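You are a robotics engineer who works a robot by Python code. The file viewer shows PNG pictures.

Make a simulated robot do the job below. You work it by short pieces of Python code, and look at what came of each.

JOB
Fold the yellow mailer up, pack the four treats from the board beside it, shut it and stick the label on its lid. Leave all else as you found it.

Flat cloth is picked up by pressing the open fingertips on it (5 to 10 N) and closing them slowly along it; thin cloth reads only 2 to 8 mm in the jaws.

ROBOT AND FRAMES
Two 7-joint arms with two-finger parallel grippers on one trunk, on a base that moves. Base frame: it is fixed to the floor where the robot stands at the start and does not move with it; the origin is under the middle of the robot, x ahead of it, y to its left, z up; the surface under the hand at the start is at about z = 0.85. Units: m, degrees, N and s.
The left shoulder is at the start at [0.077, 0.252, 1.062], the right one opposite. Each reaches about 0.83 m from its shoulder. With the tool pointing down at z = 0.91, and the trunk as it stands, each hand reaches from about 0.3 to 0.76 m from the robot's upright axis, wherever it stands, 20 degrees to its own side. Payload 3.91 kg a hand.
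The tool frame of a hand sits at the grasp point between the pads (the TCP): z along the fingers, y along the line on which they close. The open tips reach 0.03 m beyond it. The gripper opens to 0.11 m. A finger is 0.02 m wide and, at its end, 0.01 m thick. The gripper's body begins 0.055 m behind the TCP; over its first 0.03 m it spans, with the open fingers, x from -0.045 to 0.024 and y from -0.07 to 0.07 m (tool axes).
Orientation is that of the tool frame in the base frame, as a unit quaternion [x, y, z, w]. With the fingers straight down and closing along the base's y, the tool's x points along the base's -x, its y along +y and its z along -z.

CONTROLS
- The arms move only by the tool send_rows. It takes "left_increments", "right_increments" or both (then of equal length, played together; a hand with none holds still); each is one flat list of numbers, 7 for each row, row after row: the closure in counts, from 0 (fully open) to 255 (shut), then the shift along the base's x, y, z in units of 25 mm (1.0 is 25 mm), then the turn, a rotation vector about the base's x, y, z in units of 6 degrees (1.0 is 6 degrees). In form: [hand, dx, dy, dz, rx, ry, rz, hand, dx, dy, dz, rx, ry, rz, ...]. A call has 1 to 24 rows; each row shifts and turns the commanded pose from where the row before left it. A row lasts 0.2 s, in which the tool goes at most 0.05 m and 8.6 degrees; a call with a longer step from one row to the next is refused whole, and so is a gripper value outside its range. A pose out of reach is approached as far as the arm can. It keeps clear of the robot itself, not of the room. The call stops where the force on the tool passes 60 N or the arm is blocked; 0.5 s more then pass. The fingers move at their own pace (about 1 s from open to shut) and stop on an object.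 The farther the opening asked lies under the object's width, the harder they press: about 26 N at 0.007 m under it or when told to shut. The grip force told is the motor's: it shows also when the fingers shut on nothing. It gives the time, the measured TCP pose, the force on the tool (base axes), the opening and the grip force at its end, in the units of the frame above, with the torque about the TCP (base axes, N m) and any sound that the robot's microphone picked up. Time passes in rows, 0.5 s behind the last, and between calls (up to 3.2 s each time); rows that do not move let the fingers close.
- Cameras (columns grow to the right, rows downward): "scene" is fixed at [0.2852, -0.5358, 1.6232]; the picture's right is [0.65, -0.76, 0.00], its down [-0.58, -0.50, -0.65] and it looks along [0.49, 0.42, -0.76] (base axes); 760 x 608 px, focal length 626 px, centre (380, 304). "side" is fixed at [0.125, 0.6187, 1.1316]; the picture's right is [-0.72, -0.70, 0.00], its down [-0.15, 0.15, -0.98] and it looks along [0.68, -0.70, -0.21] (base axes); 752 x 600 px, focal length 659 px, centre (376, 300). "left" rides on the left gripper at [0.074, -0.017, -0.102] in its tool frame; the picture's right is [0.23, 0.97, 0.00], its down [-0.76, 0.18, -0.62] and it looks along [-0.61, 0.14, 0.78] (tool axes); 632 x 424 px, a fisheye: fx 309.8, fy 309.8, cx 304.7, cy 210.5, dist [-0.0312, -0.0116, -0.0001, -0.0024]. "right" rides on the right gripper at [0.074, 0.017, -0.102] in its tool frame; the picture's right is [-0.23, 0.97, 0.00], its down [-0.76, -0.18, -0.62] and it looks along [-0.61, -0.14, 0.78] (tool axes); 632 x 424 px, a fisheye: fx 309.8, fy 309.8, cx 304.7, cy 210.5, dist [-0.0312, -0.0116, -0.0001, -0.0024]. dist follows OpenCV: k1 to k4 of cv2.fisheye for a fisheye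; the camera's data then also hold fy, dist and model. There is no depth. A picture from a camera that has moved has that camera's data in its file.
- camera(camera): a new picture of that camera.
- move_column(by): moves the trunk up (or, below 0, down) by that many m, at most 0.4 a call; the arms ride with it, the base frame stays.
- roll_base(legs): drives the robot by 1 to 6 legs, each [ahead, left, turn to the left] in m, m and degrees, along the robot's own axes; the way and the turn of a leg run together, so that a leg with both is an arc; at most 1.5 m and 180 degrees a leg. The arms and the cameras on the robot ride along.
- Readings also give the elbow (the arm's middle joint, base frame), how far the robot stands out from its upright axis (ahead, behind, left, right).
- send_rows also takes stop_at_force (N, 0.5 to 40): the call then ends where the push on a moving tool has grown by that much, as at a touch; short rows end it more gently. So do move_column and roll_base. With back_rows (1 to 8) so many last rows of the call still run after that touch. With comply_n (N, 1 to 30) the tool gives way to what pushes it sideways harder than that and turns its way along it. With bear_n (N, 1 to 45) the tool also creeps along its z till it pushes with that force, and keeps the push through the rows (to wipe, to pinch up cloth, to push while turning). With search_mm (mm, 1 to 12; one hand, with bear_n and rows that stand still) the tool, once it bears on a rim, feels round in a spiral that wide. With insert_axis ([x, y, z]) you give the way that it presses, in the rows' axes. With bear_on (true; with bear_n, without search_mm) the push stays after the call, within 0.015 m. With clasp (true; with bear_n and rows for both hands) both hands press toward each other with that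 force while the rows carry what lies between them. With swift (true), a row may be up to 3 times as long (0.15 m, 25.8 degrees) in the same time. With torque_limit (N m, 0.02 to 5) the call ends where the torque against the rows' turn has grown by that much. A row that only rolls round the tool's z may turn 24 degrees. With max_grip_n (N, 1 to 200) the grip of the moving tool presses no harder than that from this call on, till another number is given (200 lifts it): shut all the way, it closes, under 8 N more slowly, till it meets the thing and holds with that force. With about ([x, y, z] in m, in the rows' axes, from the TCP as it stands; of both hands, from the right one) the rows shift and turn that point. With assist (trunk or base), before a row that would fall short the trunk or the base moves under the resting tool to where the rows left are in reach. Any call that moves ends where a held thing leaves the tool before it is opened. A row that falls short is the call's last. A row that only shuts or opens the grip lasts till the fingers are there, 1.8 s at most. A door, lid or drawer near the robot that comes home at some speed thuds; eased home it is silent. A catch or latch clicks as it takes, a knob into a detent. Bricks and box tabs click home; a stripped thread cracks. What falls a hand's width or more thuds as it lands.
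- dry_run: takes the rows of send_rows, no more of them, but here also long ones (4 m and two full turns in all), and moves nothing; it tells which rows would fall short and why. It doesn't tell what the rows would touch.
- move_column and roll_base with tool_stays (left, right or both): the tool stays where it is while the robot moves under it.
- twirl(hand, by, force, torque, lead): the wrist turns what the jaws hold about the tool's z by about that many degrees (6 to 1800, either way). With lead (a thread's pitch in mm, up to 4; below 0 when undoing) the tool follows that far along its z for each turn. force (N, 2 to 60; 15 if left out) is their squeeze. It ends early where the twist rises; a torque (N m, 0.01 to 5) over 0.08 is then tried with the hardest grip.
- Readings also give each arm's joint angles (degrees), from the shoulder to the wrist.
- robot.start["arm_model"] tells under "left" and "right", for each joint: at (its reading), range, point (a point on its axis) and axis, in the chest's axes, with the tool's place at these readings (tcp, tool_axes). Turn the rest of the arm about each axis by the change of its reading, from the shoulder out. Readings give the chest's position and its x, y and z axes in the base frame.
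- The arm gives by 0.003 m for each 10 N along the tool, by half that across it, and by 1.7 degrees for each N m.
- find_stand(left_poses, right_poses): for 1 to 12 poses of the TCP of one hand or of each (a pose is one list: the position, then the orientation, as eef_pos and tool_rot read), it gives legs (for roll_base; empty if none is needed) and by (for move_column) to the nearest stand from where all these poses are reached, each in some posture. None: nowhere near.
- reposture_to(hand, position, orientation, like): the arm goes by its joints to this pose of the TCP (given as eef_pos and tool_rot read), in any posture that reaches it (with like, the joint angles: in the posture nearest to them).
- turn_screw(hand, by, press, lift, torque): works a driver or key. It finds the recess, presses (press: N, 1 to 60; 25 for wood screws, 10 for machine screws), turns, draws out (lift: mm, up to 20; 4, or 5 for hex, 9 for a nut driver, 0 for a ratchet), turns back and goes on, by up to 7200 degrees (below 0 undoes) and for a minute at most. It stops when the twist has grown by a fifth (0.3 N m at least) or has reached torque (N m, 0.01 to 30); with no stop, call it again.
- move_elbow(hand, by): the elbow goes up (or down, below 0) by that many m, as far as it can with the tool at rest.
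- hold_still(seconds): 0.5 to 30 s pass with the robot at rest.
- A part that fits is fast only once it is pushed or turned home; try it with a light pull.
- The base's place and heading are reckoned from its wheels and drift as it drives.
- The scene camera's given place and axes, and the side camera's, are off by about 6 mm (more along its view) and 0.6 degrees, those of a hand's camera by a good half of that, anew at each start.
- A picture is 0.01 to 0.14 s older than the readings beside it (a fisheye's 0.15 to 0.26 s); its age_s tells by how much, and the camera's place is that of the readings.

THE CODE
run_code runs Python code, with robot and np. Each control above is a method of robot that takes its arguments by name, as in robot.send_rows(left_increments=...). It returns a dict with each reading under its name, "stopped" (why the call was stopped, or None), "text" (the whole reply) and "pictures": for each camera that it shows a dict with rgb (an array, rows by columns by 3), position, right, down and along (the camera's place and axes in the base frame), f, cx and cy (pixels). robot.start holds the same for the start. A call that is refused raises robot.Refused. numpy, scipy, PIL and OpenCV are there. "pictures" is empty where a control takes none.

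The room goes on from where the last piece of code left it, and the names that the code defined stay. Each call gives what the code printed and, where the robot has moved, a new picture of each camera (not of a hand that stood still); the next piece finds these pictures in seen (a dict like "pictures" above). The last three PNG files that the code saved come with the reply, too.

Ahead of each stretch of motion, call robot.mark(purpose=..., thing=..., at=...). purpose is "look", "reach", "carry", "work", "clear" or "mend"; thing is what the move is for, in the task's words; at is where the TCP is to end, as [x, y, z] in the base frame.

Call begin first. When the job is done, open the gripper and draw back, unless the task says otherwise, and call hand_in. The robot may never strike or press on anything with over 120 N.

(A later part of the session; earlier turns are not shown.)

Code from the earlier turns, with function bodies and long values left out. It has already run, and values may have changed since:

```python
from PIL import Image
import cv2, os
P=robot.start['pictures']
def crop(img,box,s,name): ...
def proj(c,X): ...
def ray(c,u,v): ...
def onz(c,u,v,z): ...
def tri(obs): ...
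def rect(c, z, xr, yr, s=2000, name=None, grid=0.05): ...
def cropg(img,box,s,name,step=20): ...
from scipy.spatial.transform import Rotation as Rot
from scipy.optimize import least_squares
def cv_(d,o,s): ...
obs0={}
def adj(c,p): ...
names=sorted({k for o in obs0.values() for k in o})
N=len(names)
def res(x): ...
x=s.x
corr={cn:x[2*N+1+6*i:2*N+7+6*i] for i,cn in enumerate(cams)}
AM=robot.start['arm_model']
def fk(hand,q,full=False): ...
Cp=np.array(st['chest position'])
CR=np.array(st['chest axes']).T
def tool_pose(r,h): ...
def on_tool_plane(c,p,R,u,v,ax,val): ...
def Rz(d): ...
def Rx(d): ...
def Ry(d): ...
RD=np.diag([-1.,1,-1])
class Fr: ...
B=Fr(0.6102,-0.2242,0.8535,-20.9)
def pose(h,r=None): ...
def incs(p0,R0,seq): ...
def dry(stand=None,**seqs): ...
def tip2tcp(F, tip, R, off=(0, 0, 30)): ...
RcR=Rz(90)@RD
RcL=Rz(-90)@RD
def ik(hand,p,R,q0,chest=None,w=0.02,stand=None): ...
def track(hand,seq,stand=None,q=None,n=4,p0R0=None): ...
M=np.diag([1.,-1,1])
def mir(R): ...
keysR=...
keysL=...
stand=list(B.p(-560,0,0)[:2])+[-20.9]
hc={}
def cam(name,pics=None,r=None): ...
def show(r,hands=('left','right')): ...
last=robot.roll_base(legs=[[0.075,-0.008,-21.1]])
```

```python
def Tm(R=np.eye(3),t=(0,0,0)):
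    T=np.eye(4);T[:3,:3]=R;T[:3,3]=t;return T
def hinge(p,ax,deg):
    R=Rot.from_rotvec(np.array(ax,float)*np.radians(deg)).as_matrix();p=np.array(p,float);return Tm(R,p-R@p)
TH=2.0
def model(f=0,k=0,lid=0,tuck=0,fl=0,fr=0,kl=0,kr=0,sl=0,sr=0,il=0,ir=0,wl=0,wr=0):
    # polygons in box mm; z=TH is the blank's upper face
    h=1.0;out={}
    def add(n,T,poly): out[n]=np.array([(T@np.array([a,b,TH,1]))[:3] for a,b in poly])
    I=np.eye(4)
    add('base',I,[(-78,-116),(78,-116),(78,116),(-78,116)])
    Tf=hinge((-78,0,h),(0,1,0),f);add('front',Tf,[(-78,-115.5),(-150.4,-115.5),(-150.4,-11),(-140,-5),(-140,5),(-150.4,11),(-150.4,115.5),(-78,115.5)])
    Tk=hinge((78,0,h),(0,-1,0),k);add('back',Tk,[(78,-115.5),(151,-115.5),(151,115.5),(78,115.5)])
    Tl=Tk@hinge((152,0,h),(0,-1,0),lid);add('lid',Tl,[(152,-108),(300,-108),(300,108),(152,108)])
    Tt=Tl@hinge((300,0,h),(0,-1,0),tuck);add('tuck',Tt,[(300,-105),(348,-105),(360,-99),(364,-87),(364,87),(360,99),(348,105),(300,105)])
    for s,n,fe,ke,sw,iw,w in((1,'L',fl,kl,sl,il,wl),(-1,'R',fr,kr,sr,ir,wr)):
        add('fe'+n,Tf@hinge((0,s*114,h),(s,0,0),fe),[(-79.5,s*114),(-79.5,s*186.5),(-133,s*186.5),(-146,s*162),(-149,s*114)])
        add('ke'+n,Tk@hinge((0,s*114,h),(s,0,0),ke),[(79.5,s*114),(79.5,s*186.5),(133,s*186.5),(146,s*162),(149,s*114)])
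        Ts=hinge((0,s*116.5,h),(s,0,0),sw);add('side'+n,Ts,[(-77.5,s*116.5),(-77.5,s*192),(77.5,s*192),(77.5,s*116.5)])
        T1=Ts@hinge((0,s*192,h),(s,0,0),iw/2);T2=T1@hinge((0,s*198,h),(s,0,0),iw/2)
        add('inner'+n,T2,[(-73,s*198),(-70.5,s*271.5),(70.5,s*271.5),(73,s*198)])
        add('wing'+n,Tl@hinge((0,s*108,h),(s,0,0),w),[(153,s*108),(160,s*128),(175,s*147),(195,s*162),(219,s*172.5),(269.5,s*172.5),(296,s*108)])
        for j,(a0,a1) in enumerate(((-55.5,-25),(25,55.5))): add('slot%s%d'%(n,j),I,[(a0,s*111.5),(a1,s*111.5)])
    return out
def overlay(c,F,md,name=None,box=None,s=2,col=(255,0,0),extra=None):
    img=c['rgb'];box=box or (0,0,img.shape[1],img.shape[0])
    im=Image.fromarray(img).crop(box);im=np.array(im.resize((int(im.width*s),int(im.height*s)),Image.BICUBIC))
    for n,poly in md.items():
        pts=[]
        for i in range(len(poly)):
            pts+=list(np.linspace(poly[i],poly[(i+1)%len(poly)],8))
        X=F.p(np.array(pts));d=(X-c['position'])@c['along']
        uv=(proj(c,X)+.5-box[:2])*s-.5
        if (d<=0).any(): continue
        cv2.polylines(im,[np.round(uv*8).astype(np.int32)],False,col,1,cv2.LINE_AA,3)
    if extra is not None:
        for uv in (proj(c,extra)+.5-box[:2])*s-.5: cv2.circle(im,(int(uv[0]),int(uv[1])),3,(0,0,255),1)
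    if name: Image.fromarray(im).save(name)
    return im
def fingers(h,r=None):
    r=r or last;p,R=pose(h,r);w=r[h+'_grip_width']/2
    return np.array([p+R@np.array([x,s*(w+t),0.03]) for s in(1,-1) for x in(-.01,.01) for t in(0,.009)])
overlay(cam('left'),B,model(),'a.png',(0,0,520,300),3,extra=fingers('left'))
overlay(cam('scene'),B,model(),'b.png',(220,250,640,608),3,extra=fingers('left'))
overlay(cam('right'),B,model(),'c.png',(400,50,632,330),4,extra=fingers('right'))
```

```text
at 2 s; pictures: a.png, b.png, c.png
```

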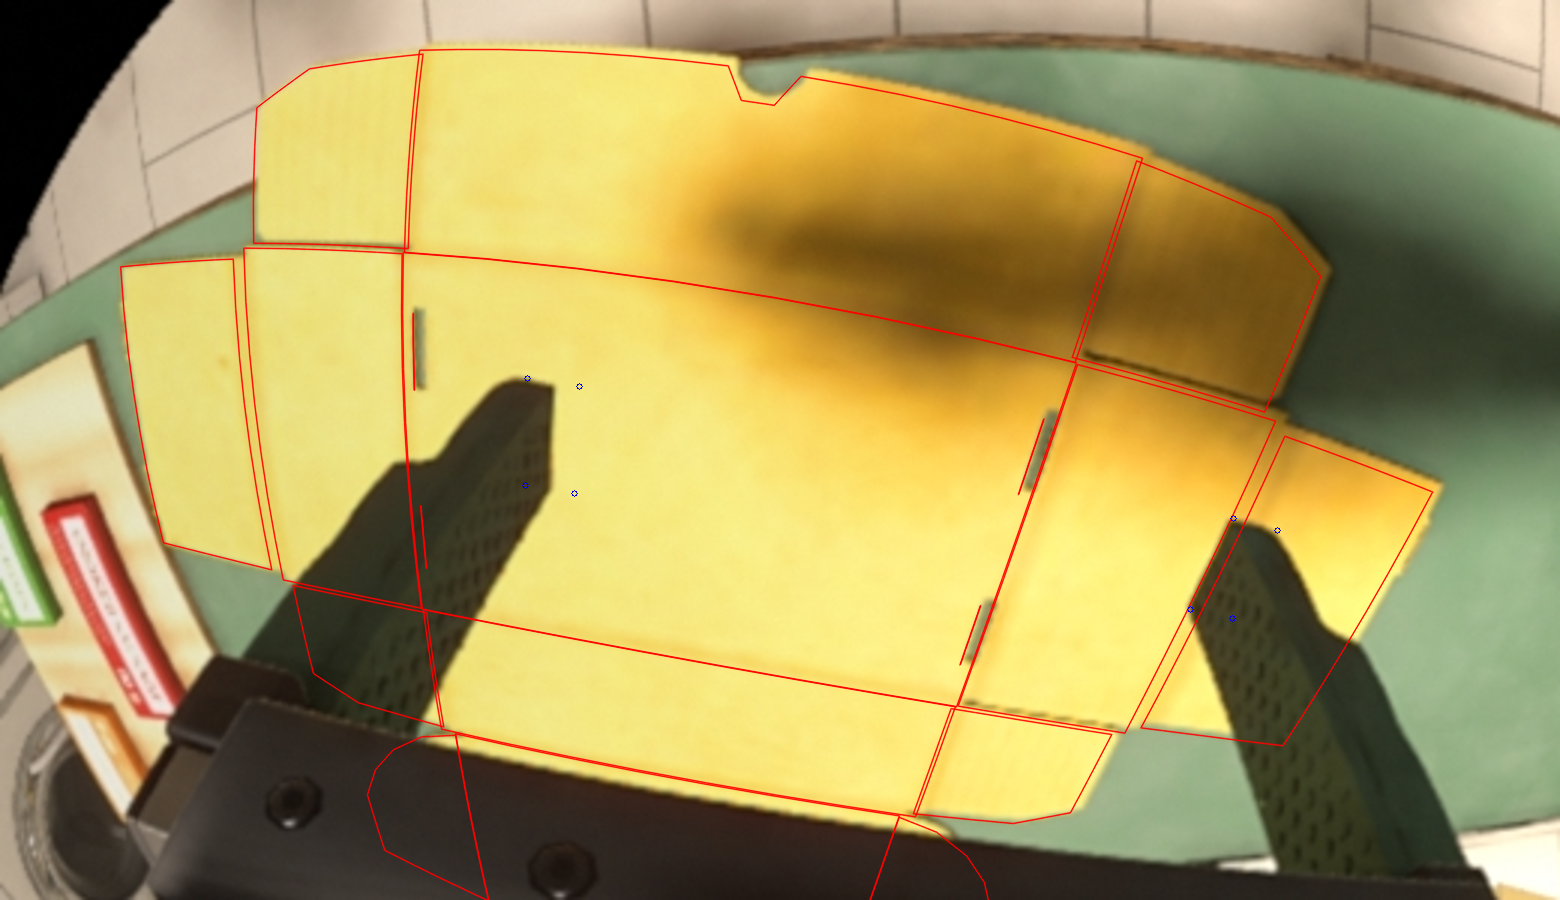

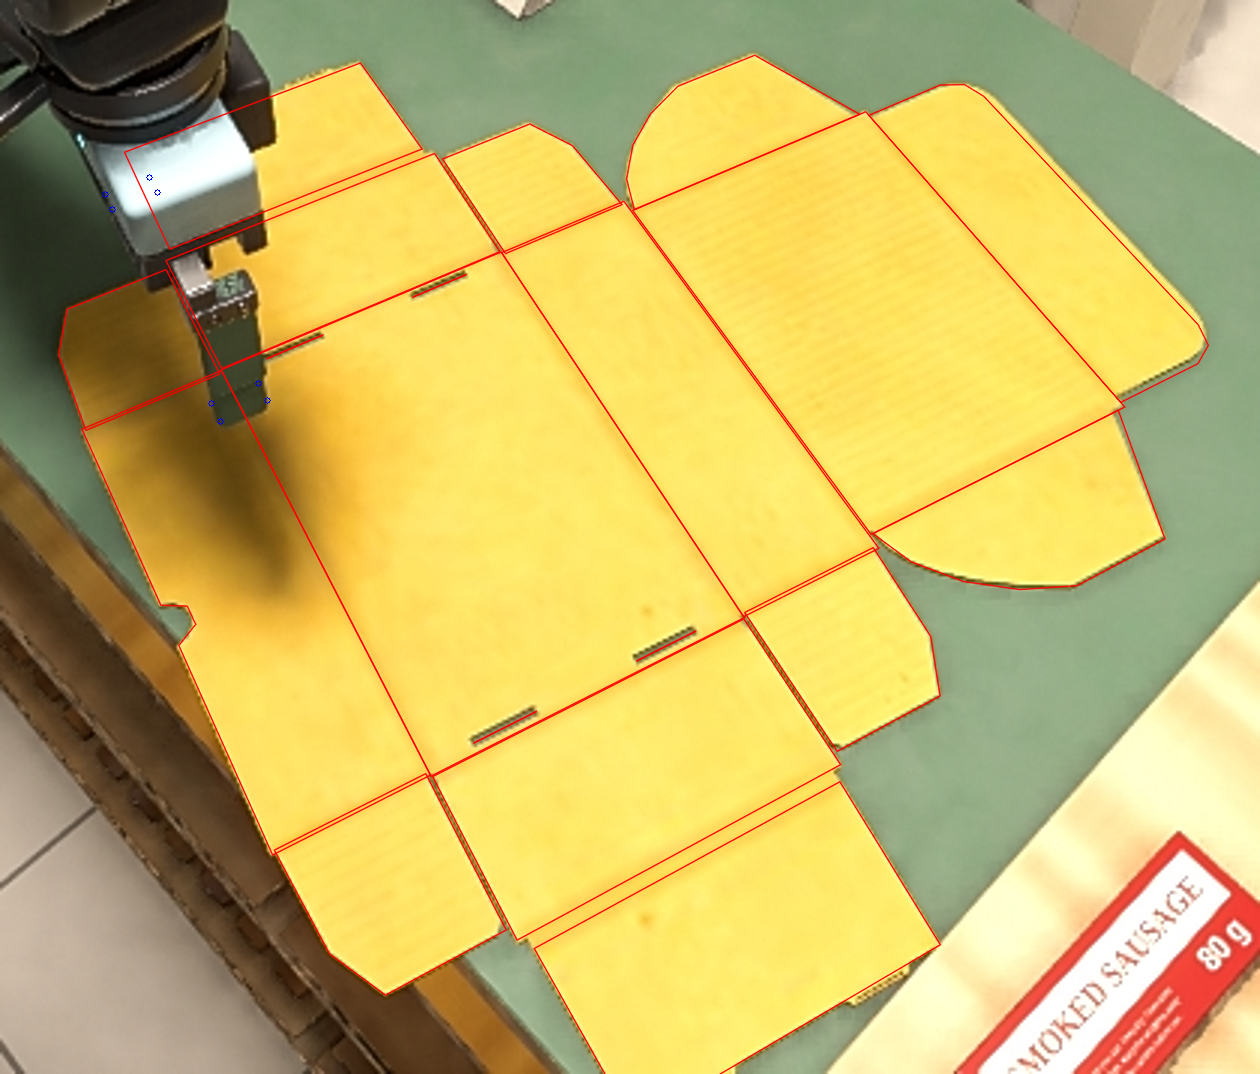

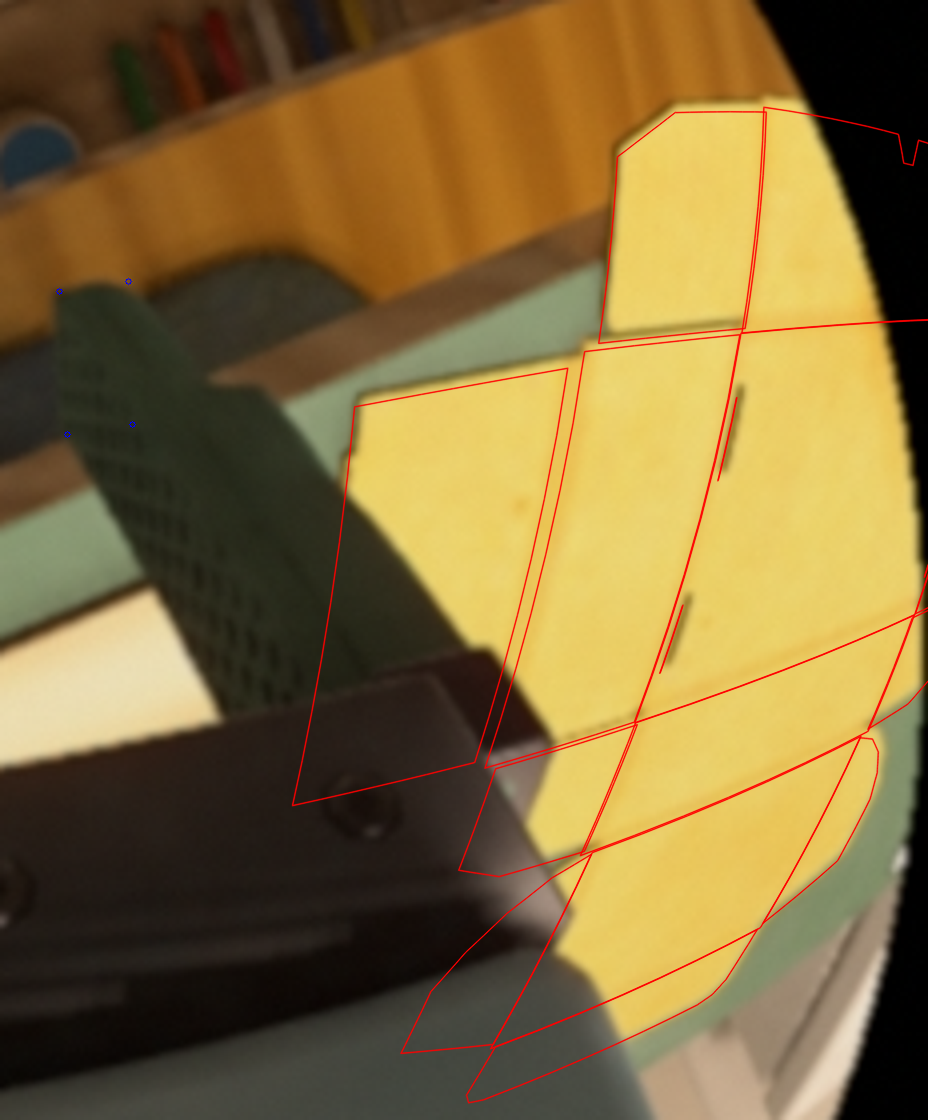

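```python
S1=dict(seen);r1=last
obs1={'left':cv_(dict(LF0=(1053,411),LF1=(1029,490),LB0=(990,600),LB1=(970,661),RF0=(420,309),RF1=(421,389),A=(1443,485),lfe0=(1331,269),lfe1=(1280,208),FWL=(1151,149),nL=(809,68),nR=(738,56),C=(1083,354),RIF=(121,264),sLf=(1286,413),rfe0=(258,104)),(0,0),3),
'right':cv_(dict(RF0=(741,384),RF1=(725,471),RB0=(690,594),RB1=(669,664),RIF=(360,396),rfe0=(617,148),rfe1=(676,103),FWR=(765,97),sRf=(582,342),F=(745,322)),(400,50),4)}
sc1=cv_(dict(RF0=(472,741),RF1=(536,710),F=(431,776),rfe0=(386,994),rfe1=(329,952),sRf=(517,944)),(220,250),3)
ftip={'left':[((.01,-1),(553/3-.5,386/3-.5)),((-.01,-1),(551/3-.5,490/3-.5)),((.01,1),(1233/3-.5,521/3-.5)),((-.01,1),(1189/3-.5,611/3-.5))],
'right':[((.01,-1),(60+662/5-.5,130+198/5-.5)),((-.01,-1),(60+735/5-.5,130+342/5-.5)),((.01,1),(260+616/4-.5,50+291/4-.5)),((-.01,1),(260+622/4-.5,50+430/4-.5))]}
obsS=dict(obs0['scene']);obsS.update(sc1)
def hcam(pic,r,h,c):
    p,R=tool_pose(r,h);return adj(pic,np.r_[R@c[:3],R@c[3:]])
def drift(c,d):  # old frame -> present frame
    c=dict(c);R=Rz(np.degrees(d[2]));o=np.array([.6,-.2,0])
    c['position']=o+R@(c['position']-o)+[d[0],d[1],0]
    for k in('right','down','along'):c[k]=R@c[k]
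    return c
def res2(x):
    z=x[2*N];cs=x[2*N+1:2*N+25].reshape(4,6);d=x[2*N+25:2*N+28];fw,fz=x[2*N+28:]
    r=list(d/[.004,.004,np.radians(.3)])+[(fw-.055)/.003,(fz-.03)/.001]
    for i in range(4):
        sp,sr=(0.005,0.4) if i<2 else (0.0025,0.22);r+=list(cs[i,:3]/sp)+list(cs[i,3:]/np.radians(sr))
    views=[(adj(P['scene'],cs[0]),obsS),(drift(adj(P['side'],cs[1]),d),obs0['side'])]
    views[0]=(drift(views[0][0],d),obsS)
    for i,h in((2,'right'),(3,'left')):
        views+=[(drift(hcam(P[h],robot.start,h,cs[i]),d),obs0[h]),(hcam(S1[h],r1,h,cs[i]),obs1[h])]
        p,R=tool_pose(robot.start,h);c=hcam(P[h],robot.start,h,cs[i])
        for (fx,sy),uv in ftip[h]: r+=list((proj(c,p+R@[fx,sy*fw,fz])[0]-uv)/1.0)
    for c,o in views:
        js=[names.index(n) for n in o];X=np.array([[x[2*j],x[2*j+1],z] for j in js])
        r+=list(((proj(c,X)-np.array(list(o.values())))/0.5).ravel())
    return np.array(r)
x2=np.r_[x[:2*N+1],corr['scene'],corr['side'],hc['right'],hc['left'],0,0,0,.056,.03]
s2=least_squares(res2,x2,loss='soft_l1',x_scale=0.001);y=s2.x
cov=np.linalg.inv(s2.jac.T@s2.jac);sd=np.sqrt(np.diag(cov))
print('z',y[2*N],sd[2*N],'drift',y[2*N+25:2*N+28],'finger',y[-2:],'cost',s2.cost,'sdxy',sd[4:6])
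cs=y[2*N+1:2*N+25].reshape(4,6);print(np.round(cs[:,:3]*1000,1),np.round(np.degrees(cs[:,3:]),2))
pt={n:y[2*j:2*j+2] for j,n in enumerate(names)}
cen=(pt['C']+pt['D']+pt['E']+pt['F'])/4
ul=pt['A']+pt['B']-pt['RIF']-pt['RIB'];ul/=np.linalg.norm(ul);vf=np.array([ul[1],-ul[0]])
print(cen,np.degrees(np.arctan2(vf[1],vf[0])))
print({n:tuple(np.round(np.array([(pt[n]-cen)@vf,(pt[n]-cen)@ul])*1000,1).tolist()) for n in names})
```

```text
z 0.8539284925387991 0.0020051504351327435 drift [-0.00201082  0.00399097  0.00436109] finger [0.05729093 0.03013841] cost 50.17280857426781 sdxy [0.00138387 0.0006432 ]
[[-2.5  1.1  9.4]
 [-7.9  1.7  1.8]
 [-3.1  0.7 -1.4]
 [ 1.7  3.8  2.8]] [[ 0.18  0.72  1.06]
 [ 0.21 -0.13  0.28]
 [-0.    0.25  0.15]
 [-0.24 -0.15 -0.07]]
[ 0.60961228 -0.21764311] -20.466440726115692
{'A': (-71.2, 273.4), 'B': (70.8, 273.8), 'C': (-78.6, 116.0), 'D': (78.7, 117.2), 'E': (78.5, -116.6), 'F': (-78.6, -116.5), 'FWL': (-151.8, 115.8), 'FWR': (-151.1, -115.8), 'LB0': (25.1, 112.5), 'LB1': (56.2, 112.8), 'LF0': (-56.2, 112.1), 'LF1': (-25.0, 112.7), 'RB0': (25.2, -111.9), 'RB1': (55.8, -111.5), 'RF0': (-55.9, -111.3), 'RF1': (-24.6, -111.1), 'RIB': (70.4, -273.0), 'RIF': (-70.9, -273.5), 'lbe0': (133.6, 188.3), 'lbe1': (146.4, 163.5), 'lfe0': (-134.2, 187.8), 'lfe1': (-147.1, 162.8), 'lidL': (153.1, 112.5), 'lidL2': (302.8, 107.6), 'lidR': (153.8, -109.5), 'lidR2': (300.8, -106.9), 'lwt': (270.7, 174.2), 'nL': (-151.2, 11.5), 'nR': (-151.6, -10.3), 'rbe0': (134.6, -187.1), 'rbe1': (147.4, -163.0), 'rfe0': (-133.2, -187.8), 'rfe1': (-146.7, -162.4), 'rwt': (271.6, -172.9), 'sLb': (77.2, 194.6), 'sLf': (-78.3, 194.2), 'sRb': (76.4, -194.0), 'sRf': (-78.5, -195.0)}
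at 2 s; pictures: none, as the robot has not moved
```

```python
from scipy.interpolate import PchipInterpolator, CubicSpline
from scipy.spatial.transform import Slerp
dr=y[2*N+25:2*N+28]
FIX={'scene':drift(adj(P['scene'],cs[0]),dr),'side':drift(adj(P['side'],cs[1]),dr)}
hc={'right':cs[2].copy(),'left':cs[3].copy()}
def cam(name,pics=None,r=None):
    c=(pics or seen)[name]
    if name in FIX:
        d=dict(FIX[name]);d['rgb']=c['rgb'];return d
    return hcam(c,r or last,name,hc[name])
B=Fr(0.6096,-0.2176,0.852,-20.5)
G={'left':0,'right':0}
def path(h,wps,v=0.04,w=7.5,start=None,ease=True,nmin=1):
    # wps: (p,R,g); smooth rows through them
    p0,R0=start if start else pose(h)
    ps=[p0]+[a[0] for a in wps];Rs=[R0]+[a[1] for a in wps];gs=[G[h]]+[a[2] for a in wps]
    ts=[0]
    for i in range(1,len(ps)):
        vv=wps[i-1][3] if len(wps[i-1])>3 else v
        ts.append(ts[-1]+max(np.linalg.norm(ps[i]-ps[i-1])/vv,np.degrees(Rot.from_matrix(Rs[i]@Rs[i-1].T).magnitude())/w,0.3))
    f=PchipInterpolator(ts,np.array(ps));sl=Slerp(ts,Rot.from_matrix(np.array(Rs)))
    n=max(int(np.ceil(ts[-1]))+(1 if ease and ts[-1]>2 else 0),nmin)
    while True:
        wts=np.ones(n)
        if ease and n>2: wts[0]=0.6;wts[-1]=0.5
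        tt=np.minimum(np.cumsum(wts)/wts.sum()*ts[-1],ts[-1])
        seq=[(f(t),sl(t).as_matrix(),int(round(np.interp(t,ts,gs)))) for t in tt]
        I=np.array(incs(p0,R0,seq)).reshape(-1,7)
        if np.linalg.norm(I[:,1:4],axis=1).max()*25<49 and np.linalg.norm(I[:,4:],axis=1).max()*6<8.5: return seq
        n+=1
def go(left=None,right=None,starts={},quiet=False,**kw):
    global last
    seqs={h:list(s) for h,s in(('left',left),('right',right)) if s}
    n=max(len(s) for s in seqs.values());I={}
    for h,s in seqs.items():
        s+= [s[-1]]*(n-len(s));I[h]=np.array(incs(*(starts.get(h) or pose(h)),s)).reshape(-1,7)
    for i in range(0,n,24):
        last=robot.send_rows(**{h+'_increments':[float(v) for v in I[h][i:i+24].ravel()] for h in I},**kw)
        for h in I:G[h]=int(I[h][min(i+23,n-1),0])
        if last['stopped']:break
    if not quiet: show(last)
    return last
def rel(h,d,n=1,g=None,rv=(0,0,0),F=None,still=0,**kw):
    # plain increments; d in mm, box axes
    global last
    F=F or B;g=G[h] if g is None else g
    row=[float(g)]+[float(v) for v in F.R@np.array(d,float)/25/n]+[float(v) for v in F.R@np.array(rv,float)/6/n]
    last=robot.send_rows(**{h+'_increments':row*n+[float(g),0,0,0,0,0,0]*still},**kw);G[h]=g;show(last,(h,));return last
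def W(tip,R,g,off=(0,0,30),F=None,v=None):
    a=(*tip2tcp(F or B,tip,R,off),g);return a+(v,) if v else a
def mark(pur,thing,p): robot.mark(purpose=pur,thing=thing,at=[round(float(v),4) for v in p])
sq=path('left',[W((0,65,50),RcR,230),W((5,65,10),RcR,255)])
print(len(sq),dry(left=sq))
mark('reach','yellow mailer',B.p(5,65,32))
go(left=sq)
rel('left',(0,0,-16),n=8,stop_at_force=4)
```

```text
15 every row is in reach
t 5.1 stopped None
left tcp [ 4.5 62.5 42.2] tip [ 4.6 62.3 12.2] z [ 0.   -0.01 -1.  ] F [ 0.7 -0.4 -0.5] T [0.04 0.   0.  ] w 0.0002 g 20.4 q [130  18 -97  78 -82  86 -30] el [0.56 0.14 1.1 ]
right tcp [-149.1 -438.8  135.2] tip [-149.1 -438.8  105.2] z [-0. -0. -1.] F [ 0.2 -1.4 -1. ] T [ 0.01 -0.02  0.01] w 0.1099 g 0.0 q [ 16 114  21 111 113 -85  28] el [ 0.01 -0.59  1.19]
  > left joints allow a turn about the tool's z of: [140.0, -200.0]
t 7.0 stopped stopped in row 7 (left hand): the force on the tool changed by as much as was asked; the commanded pose now lies on the row's line, as far along as the tool got
left tcp [ 4.8 64.5 30.5] tip [ 4.9 64.4  0.5] z [ 0. -0. -1.] F [0.5 0.3 0.4] T [ 0.06 -0.01  0.03] w 0.0002 g 19.9 q [129  18 -98  79 -83  85 -30] el [0.56 0.14 1.09]
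  > left joints allow a turn about the tool's z of: [140.0, -200.0]
  > stopped in row 7 (left hand): the force on the tool changed by as much as was asked; the commanded pose now lies on the row's line, as far along as the tool got
at 7 s; pictures: scene, left, side
```

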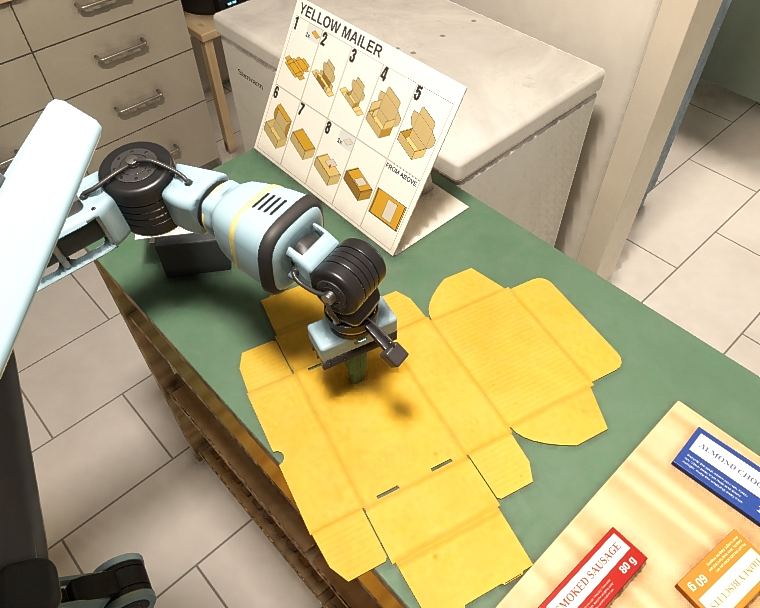

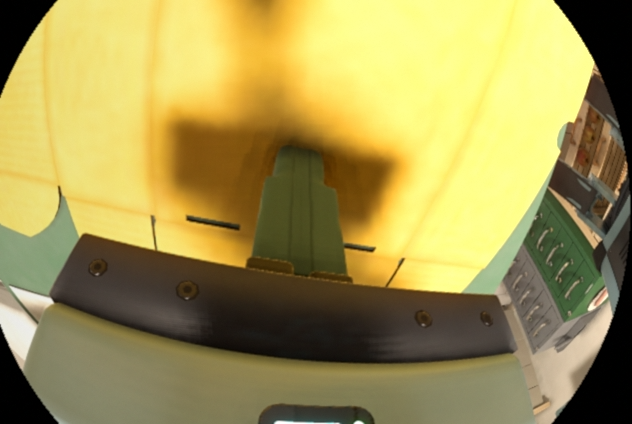

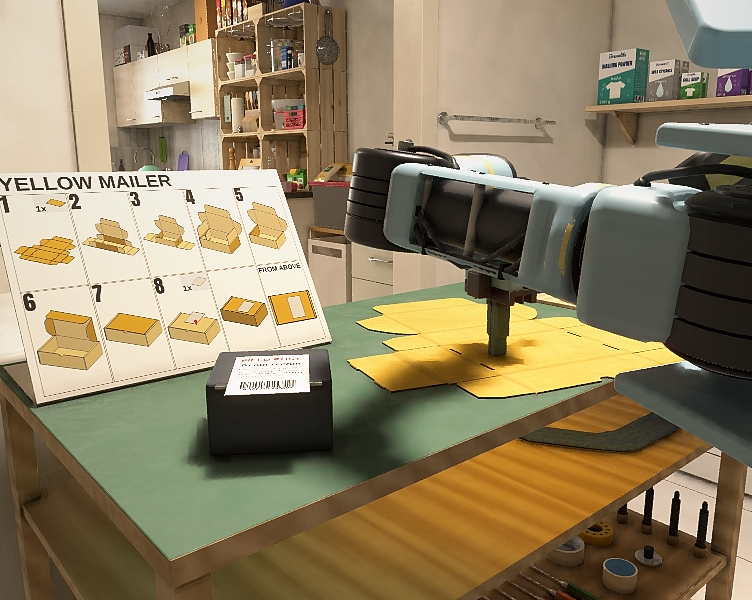

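```python
def res3(x): return np.r_[res2(x),(x[2*N]-0.8525)/0.0003]
s2=least_squares(res3,y,loss='soft_l1',x_scale=0.001);y=s2.x
s2=least_squares(lambda x:np.r_[res2(x),(x[2*N]-0.8525)/0.00005],y,loss='soft_l1',x_scale=0.001);y=s2.x
cs=y[2*N+1:2*N+25].reshape(4,6);dr=y[2*N+25:2*N+28]
FIX={'scene':drift(adj(P['scene'],cs[0]),dr),'side':drift(adj(P['side'],cs[1]),dr)}
hc={'right':cs[2].copy(),'left':cs[3].copy()}
pt={n:y[2*j:2*j+2] for j,n in enumerate(names)}
cen=(pt['C']+pt['D']+pt['E']+pt['F'])/4
ul=pt['A']+pt['B']-pt['RIF']-pt['RIB'];ul/=np.linalg.norm(ul);vf=np.array([ul[1],-ul[0]])
B=Fr(cen[0],cen[1],0.8505,np.degrees(np.arctan2(vf[1],vf[0])));print(y[2*N],B.o,B.yaw)
print({n:tuple(np.round(np.array([(pt[n]-cen)@vf,(pt[n]-cen)@ul])*1000,1).tolist()) for n in names})
Sc=cam('scene')
print('table edge',[np.round(B.inv(onz(Sc,*p,0.8505)),1) for p in [(225,405),(250,430),(278,462),(385,577),(405,600)]])
mark('work','yellow mailer',pose('left')[0])
rel('left',(0,0,0),n=4,bear_n=8,bear_on=True)
p,R,_=W((-185,-100,15),Ry(-30)@RcR,255)
q,err,pts=ik('right',p,R,[135,28,-100,135,65,-85,25]);print(np.round(q),err)
```

```text
0.8525009413452245 [ 0.61040359 -0.21777302  0.8505    ] -20.465676145580776
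{'A': (-71.3, 273.6), 'B': (70.9, 274.0), 'C': (-78.6, 116.0), 'D': (78.8, 117.3), 'E': (78.6, -116.7), 'F': (-78.7, -116.6), 'FWL': (-151.9, 115.9), 'FWR': (-151.2, -115.9), 'LB0': (25.1, 112.6), 'LB1': (56.3, 112.9), 'LF0': (-56.2, 112.2), 'LF1': (-25.1, 112.8), 'RB0': (25.2, -111.9), 'RB1': (55.8, -111.5), 'RF0': (-55.9, -111.4), 'RF1': (-24.7, -111.2), 'RIB': (70.5, -273.2), 'RIF': (-71.0, -273.7), 'lbe0': (133.8, 188.5), 'lbe1': (146.6, 163.7), 'lfe0': (-134.3, 188.0), 'lfe1': (-147.2, 162.9), 'lidL': (153.3, 112.6), 'lidL2': (303.2, 107.7), 'lidR': (153.9, -109.5), 'lidR2': (301.1, -107.0), 'lwt': (271.0, 174.4), 'nL': (-151.4, 11.5), 'nR': (-151.8, -10.4), 'rbe0': (134.7, -187.3), 'rbe1': (147.5, -163.2), 'rfe0': (-133.3, -188.0), 'rfe1': (-146.8, -162.6), 'rwt': (272.0, -173.1), 'sLb': (77.3, 194.8), 'sLf': (-78.4, 194.3), 'sRb': (76.5, -194.2), 'sRf': (-78.6, -195.1)}
table edge [array([-186.4,  112.6,    0. ]), array([-168.2,   57.7,    0. ]), array([-151.3,   -5.7,    0. ]), array([ -92.6, -203.5,    0. ]), array([ -83.9, -237. ,    0. ])]
t 8.0 stopped None
left tcp [ 3.  64.7 32.1] tip [ 3.1 64.5  2.1] z [ 0.01 -0.01 -1.  ] F [0.1 0.8 7.2] T [ 0.08  0.04 -0.04] w 0.0002 g 20.3 q [129  18 -98  79 -83  85 -30] el [0.56 0.14 1.09]
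  > left joints allow a turn about the tool's z of: [140.0, -200.0]
[ 138.   27. -105.  144.   66.  -88.   28.] (np.float64(5.3400181732099066e-05), np.float64(0.012929409864130655))
at 8 s; pictures: scene, side
```

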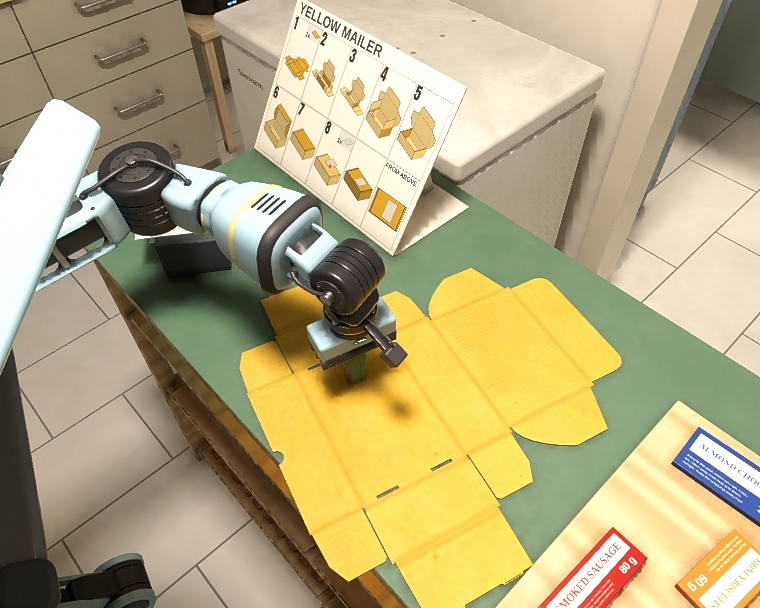

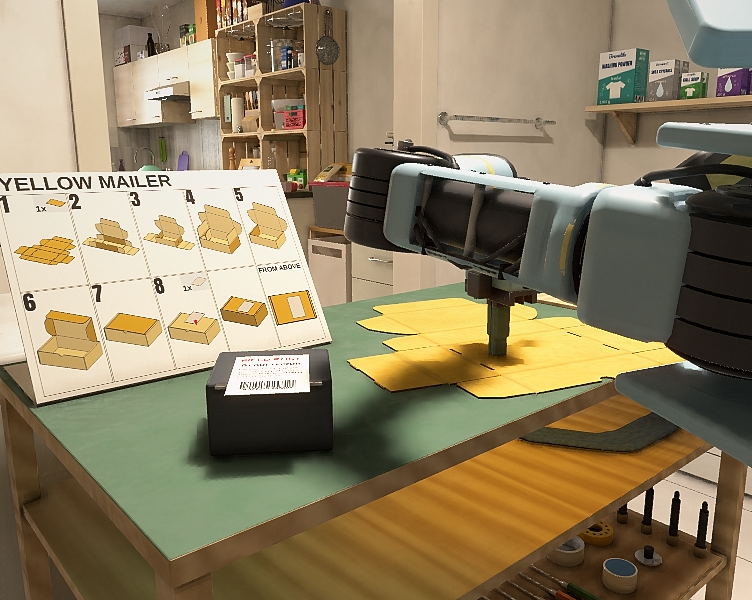

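```python
def chest(): return np.array(last['chest position']),np.array(last['chest axes']).T
def jpath(h,q1,n=8):
    q0=np.array(last[h+'_joint angles']);cp,cr=chest()
    for t in np.linspace(0,1,n):
        p,R,pts,_=fk(h,q0+(q1-q0)*t,True);p=cp+cr@p;R=cr@R
        print(np.round(B.inv(p+R[:,2]*.03)),np.round(B.R.T@R[:,2],2),'el',np.round(cp+cr@pts[3],2))
p1,R1,_=W((-175,-150,90),Ry(-15)@Rz(60)@RD,0)
q1,err,pts=ik('right',p1,R1,[135,35,-100,135,85,-90,25]);print(np.round(q1),err)
jpath('right',q1)
def gw(mm): return int(round(255*(1-mm/110)))
print(np.round(RcR))
```

```text
[142.  42. -91. 134.  94. -89.  32.] (np.float64(3.061833676766453e-05), np.float64(0.008048088521500343))
[-150. -439.  107.] [ 0.  0. -1.] el [ 0.01 -0.59  1.19]
[-174. -453.   86.] [ 0.05  0.11 -0.99] el [-0.04 -0.59  1.14]
[-177. -425.   59.] [ 0.08  0.24 -0.97] el [-0.05 -0.6   1.08]
[-166. -364.   45.] [ 0.08  0.35 -0.93] el [-0.01 -0.61  1.03]
[-156. -289.   50.] [ 0.07  0.39 -0.92] el [ 0.04 -0.61  1.01]
[-156. -218.   66.] [ 0.07  0.34 -0.94] el [ 0.11 -0.61  1.03]
[-167. -168.   80.] [ 0.13  0.21 -0.97] el [ 0.18 -0.59  1.08]
[-175. -150.   90.] [ 0.26  0.   -0.97] el [ 0.22 -0.56  1.15]
[[-0. -1.  0.]
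 [-1.  0.  0.]
 [ 0.  0. -1.]]
at 8 s; pictures: none, as the robot has not moved
```

```python
mark('reach','yellow mailer front wall',p1)
last=robot.reposture_to(hand='right',position=[float(v) for v in p1],orientation=[float(v) for v in Rot.from_matrix(R1).as_quat()],like=[float(v) for v in q1]);show(last)
g=gw(80);off=(0,41,30);bb=-101
def fw_pose(phi):
    t=30*max(0,1-phi/90);R=Ry(-t)@RcR;c,s=np.cos(np.radians(phi)),np.sin(np.radians(phi))
    if phi<=90: tip=np.array([-78.5-73*c-s,bb,1+73*s-c])+20*R[:,2]
    else: tip=np.array([-78.5-53*c-s,bb,1+53*s-c])
    return W(tip,R,g,off)
sA=path('right',[W((-166,bb,5),Ry(-30)@RcR,g,off),W((-144,bb,-23),Ry(-30)@RcR,g,off,v=0.02)])
sB=[fw_pose(a) for a in(0,6,13,21,30,40,50,60,70,80,90,98,105,110)]
print(len(sA),dry(right=sA+sB))
```

```text
t 13.4 stopped None
left tcp [ 2.9 64.8 32.1] tip [ 3.1 64.6  2.1] z [ 0.01 -0.01 -1.  ] F [0.1 1.7 8.1] T [ 0.11  0.02 -0.01] w 0.0002 g 20.8 q [129  18 -98  79 -83  86 -30] el [0.56 0.14 1.09]
right tcp [-183.6 -148.5  119.7] tip [-175.8 -148.4   90.7] z [ 0.26  0.   -0.97] F [-0.6 -0.   0.9] T [ 0.02  0.03 -0.01] w 0.1099 g 0.0 q [141  42 -89 134  94 -90  32] el [ 0.22 -0.56  1.14]
8 every row is in reach
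at 13 s; pictures: scene, right, side
```

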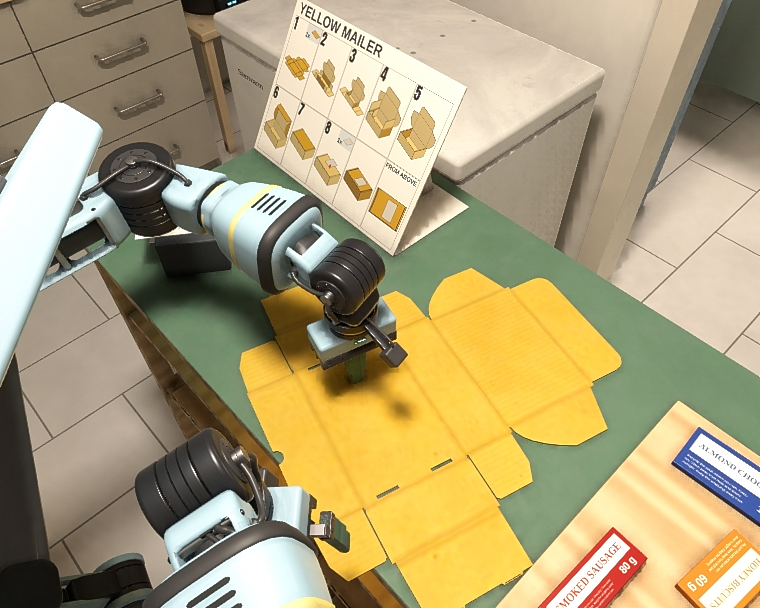

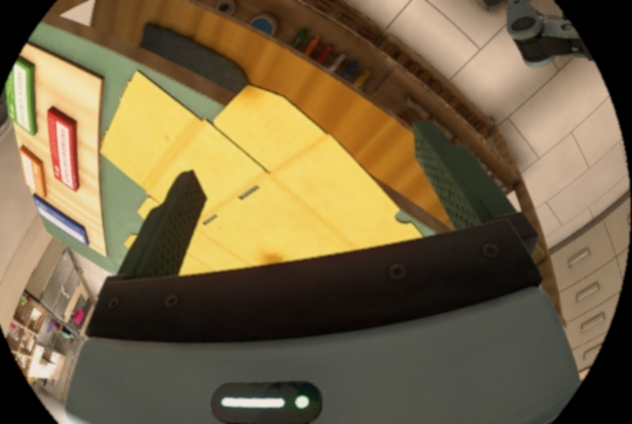

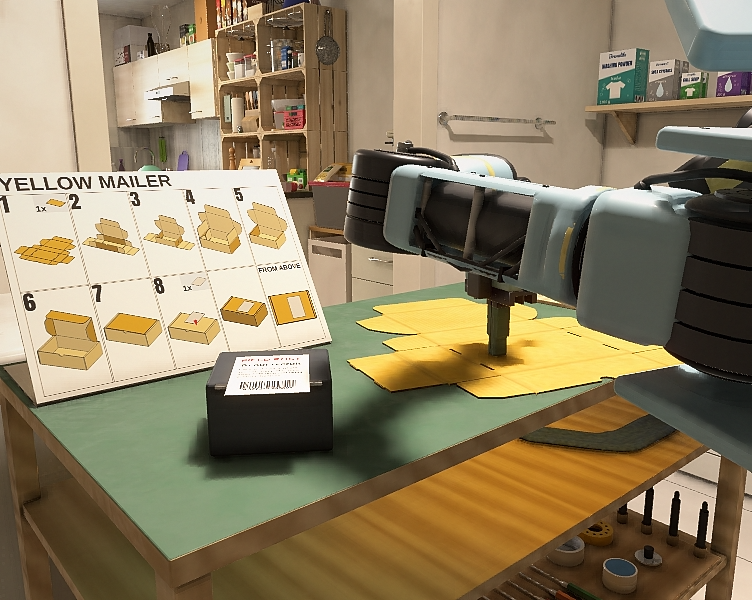

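```python
CMD={'left':None,'right':None}
def cpose(h): return CMD[h] if CMD[h] is not None else pose(h)
_path=path
def path(h,wps,start=None,**kw): return _path(h,wps,start=start or cpose(h),**kw)
def go(left=None,right=None,quiet=False,**kw):
    global last
    seqs={h:[a[:3] for a in s] for h,s in(('left',left),('right',right)) if s}
    n=max(len(s) for s in seqs.values());I={}
    for h,s in seqs.items():
        s+= [s[-1]]*(n-len(s));I[h]=np.array(incs(*cpose(h),s)).reshape(-1,7)
    for i in range(0,n,24):
        last=robot.send_rows(**{h+'_increments':[float(v) for v in I[h][i:i+24].ravel()] for h in I},**kw)
        j=min(i+23,n-1);odd=last['stopped'] or 'short' in last['text'] or 'bear_n' in kw or 'comply_n' in kw
        for h in I:
            G[h]=int(I[h][j,0]);CMD[h]=None if odd else (seqs[h][j][0],seqs[h][j][1])
        if last['stopped']:break
    if not quiet: show(last)
    return last
def rel(h,d,n=1,g=None,rv=(0,0,0),F=None,still=0,**kw):
    global last
    F=F or B;g=G[h] if g is None else g
    row=[float(g)]+[float(v) for v in F.R@np.array(d,float)/25/n]+[float(v) for v in F.R@np.array(rv,float)/6/n]
    c=cpose(h)
    last=robot.send_rows(**{h+'_increments':row*n+[float(g),0,0,0,0,0,0]*still},**kw);G[h]=g
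    CMD[h]=None if (last['stopped'] or 'bear_n' in kw or 'comply_n' in kw) else (c[0]+F.R@np.array(d,float)/1000,Rot.from_rotvec(F.R@np.radians(rv)).as_matrix()@c[1])
    show(last,(h,));return last
def snap(*names):
    return {n:robot.camera(camera=n)['pictures'][n] for n in names}
mark('reach','yellow mailer front wall',sA[-1][0])
go(right=sA)
overlay(cam('right',last['pictures']),B,model(),'a.png',None,2,extra=fingers('right'))
```

```text
t 15.3 stopped None
left tcp [ 2.9 64.8 32.1] tip [ 3.1 64.6  2.1] z [ 0.01 -0.01 -1.  ] F [-0.3 -0.4  6.7] T [ 0.08 -0.01 -0.01] w 0.0002 g 20.3 q [129  18 -98  79 -83  85 -30] el [0.56 0.14 1.1 ]
right tcp [-124.7 -102.    23.1] tip [-109.7 -102.1   -2.9] z [ 0.5  -0.01 -0.87] F [ 0.1  1.3 -0.4] T [ 0.01  0.01 -0.02] w 0.0799 g 0.1 q [ 131   31 -104  131   60  -84   14] el [ 0.28 -0.52  1.1 ]
  > right joints allow a turn about the tool's z of: [180.0, -200.0]
at 15 s; pictures: scene, right, side, a.png
```

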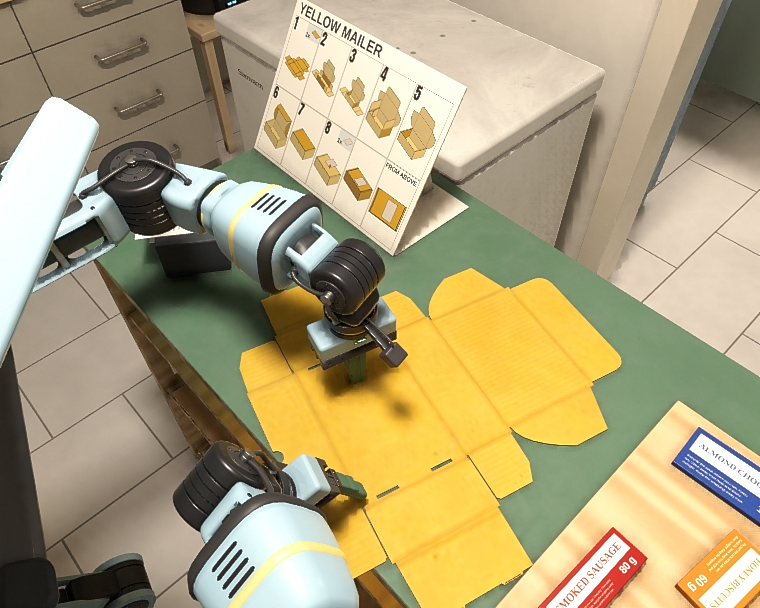

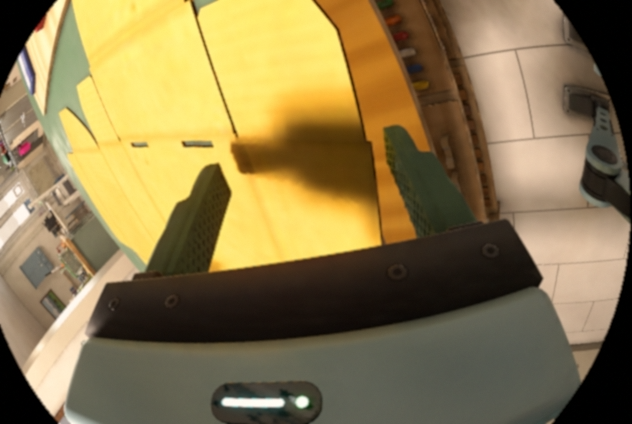

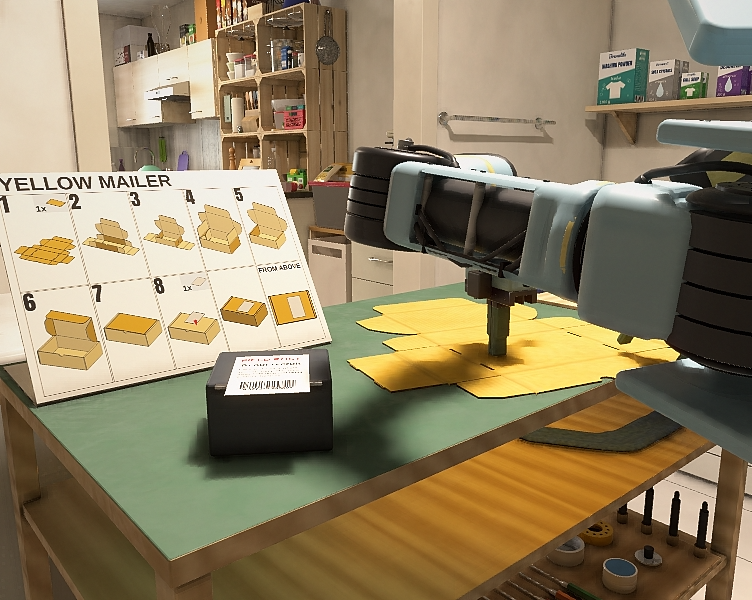

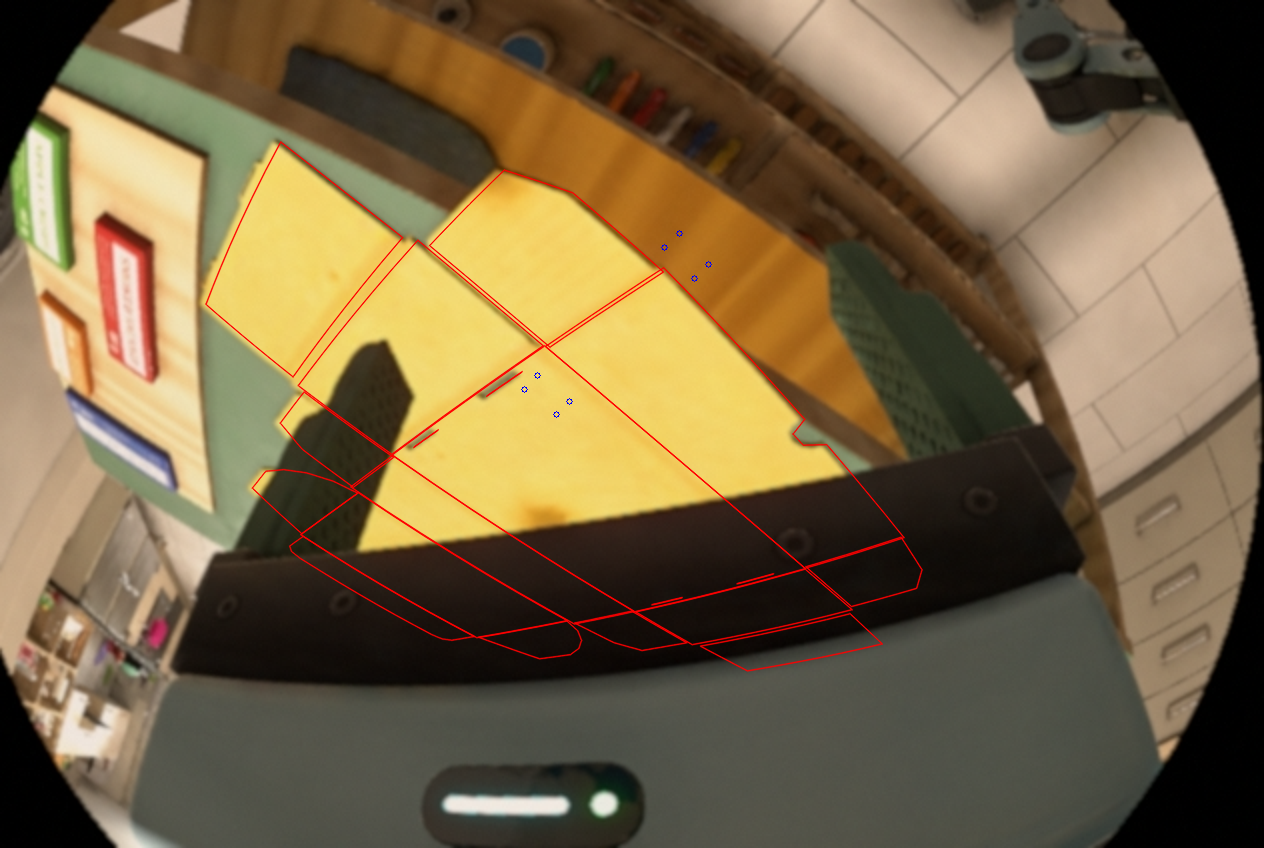

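```python
def fresh(n): return cam(n,snap(n))
f0=robot.hold_still(seconds=0.5) if False else None
mark('work','yellow mailer front wall',sB[-1][0])
go(right=sB+[sB[-1]]*3)
overlay(fresh('right'),B,model(f=110),'a.png',None,2,extra=fingers('right'))
```

```text
t 18.8 stopped None
left tcp [ 4.8 64.5 31.9] tip [ 5.  64.4  1.9] z [ 0. -0. -1.] F [ 2.5 -1.   9.2] T [ 0.03 -0.05  0.02] w 0.0002 g 20.7 q [129  18 -98  79 -83  85 -30] el [0.56 0.14 1.09]
right tcp [ -19.7 -101.5   80.4] tip [ -19.4 -101.5   50.4] z [ 0.01 -0.   -1.  ] F [-0.7 -0.9 -0.5] T [ 0.01 -0.02 -0.01] w 0.0799 g 0.0 q [132  23 -94  86  99 -90 -27] el [ 0.31 -0.49  1.11]
  > right joints allow a turn about the tool's z of: [200.0, -140.0]
at 19 s; pictures: scene, right, side, a.png
```

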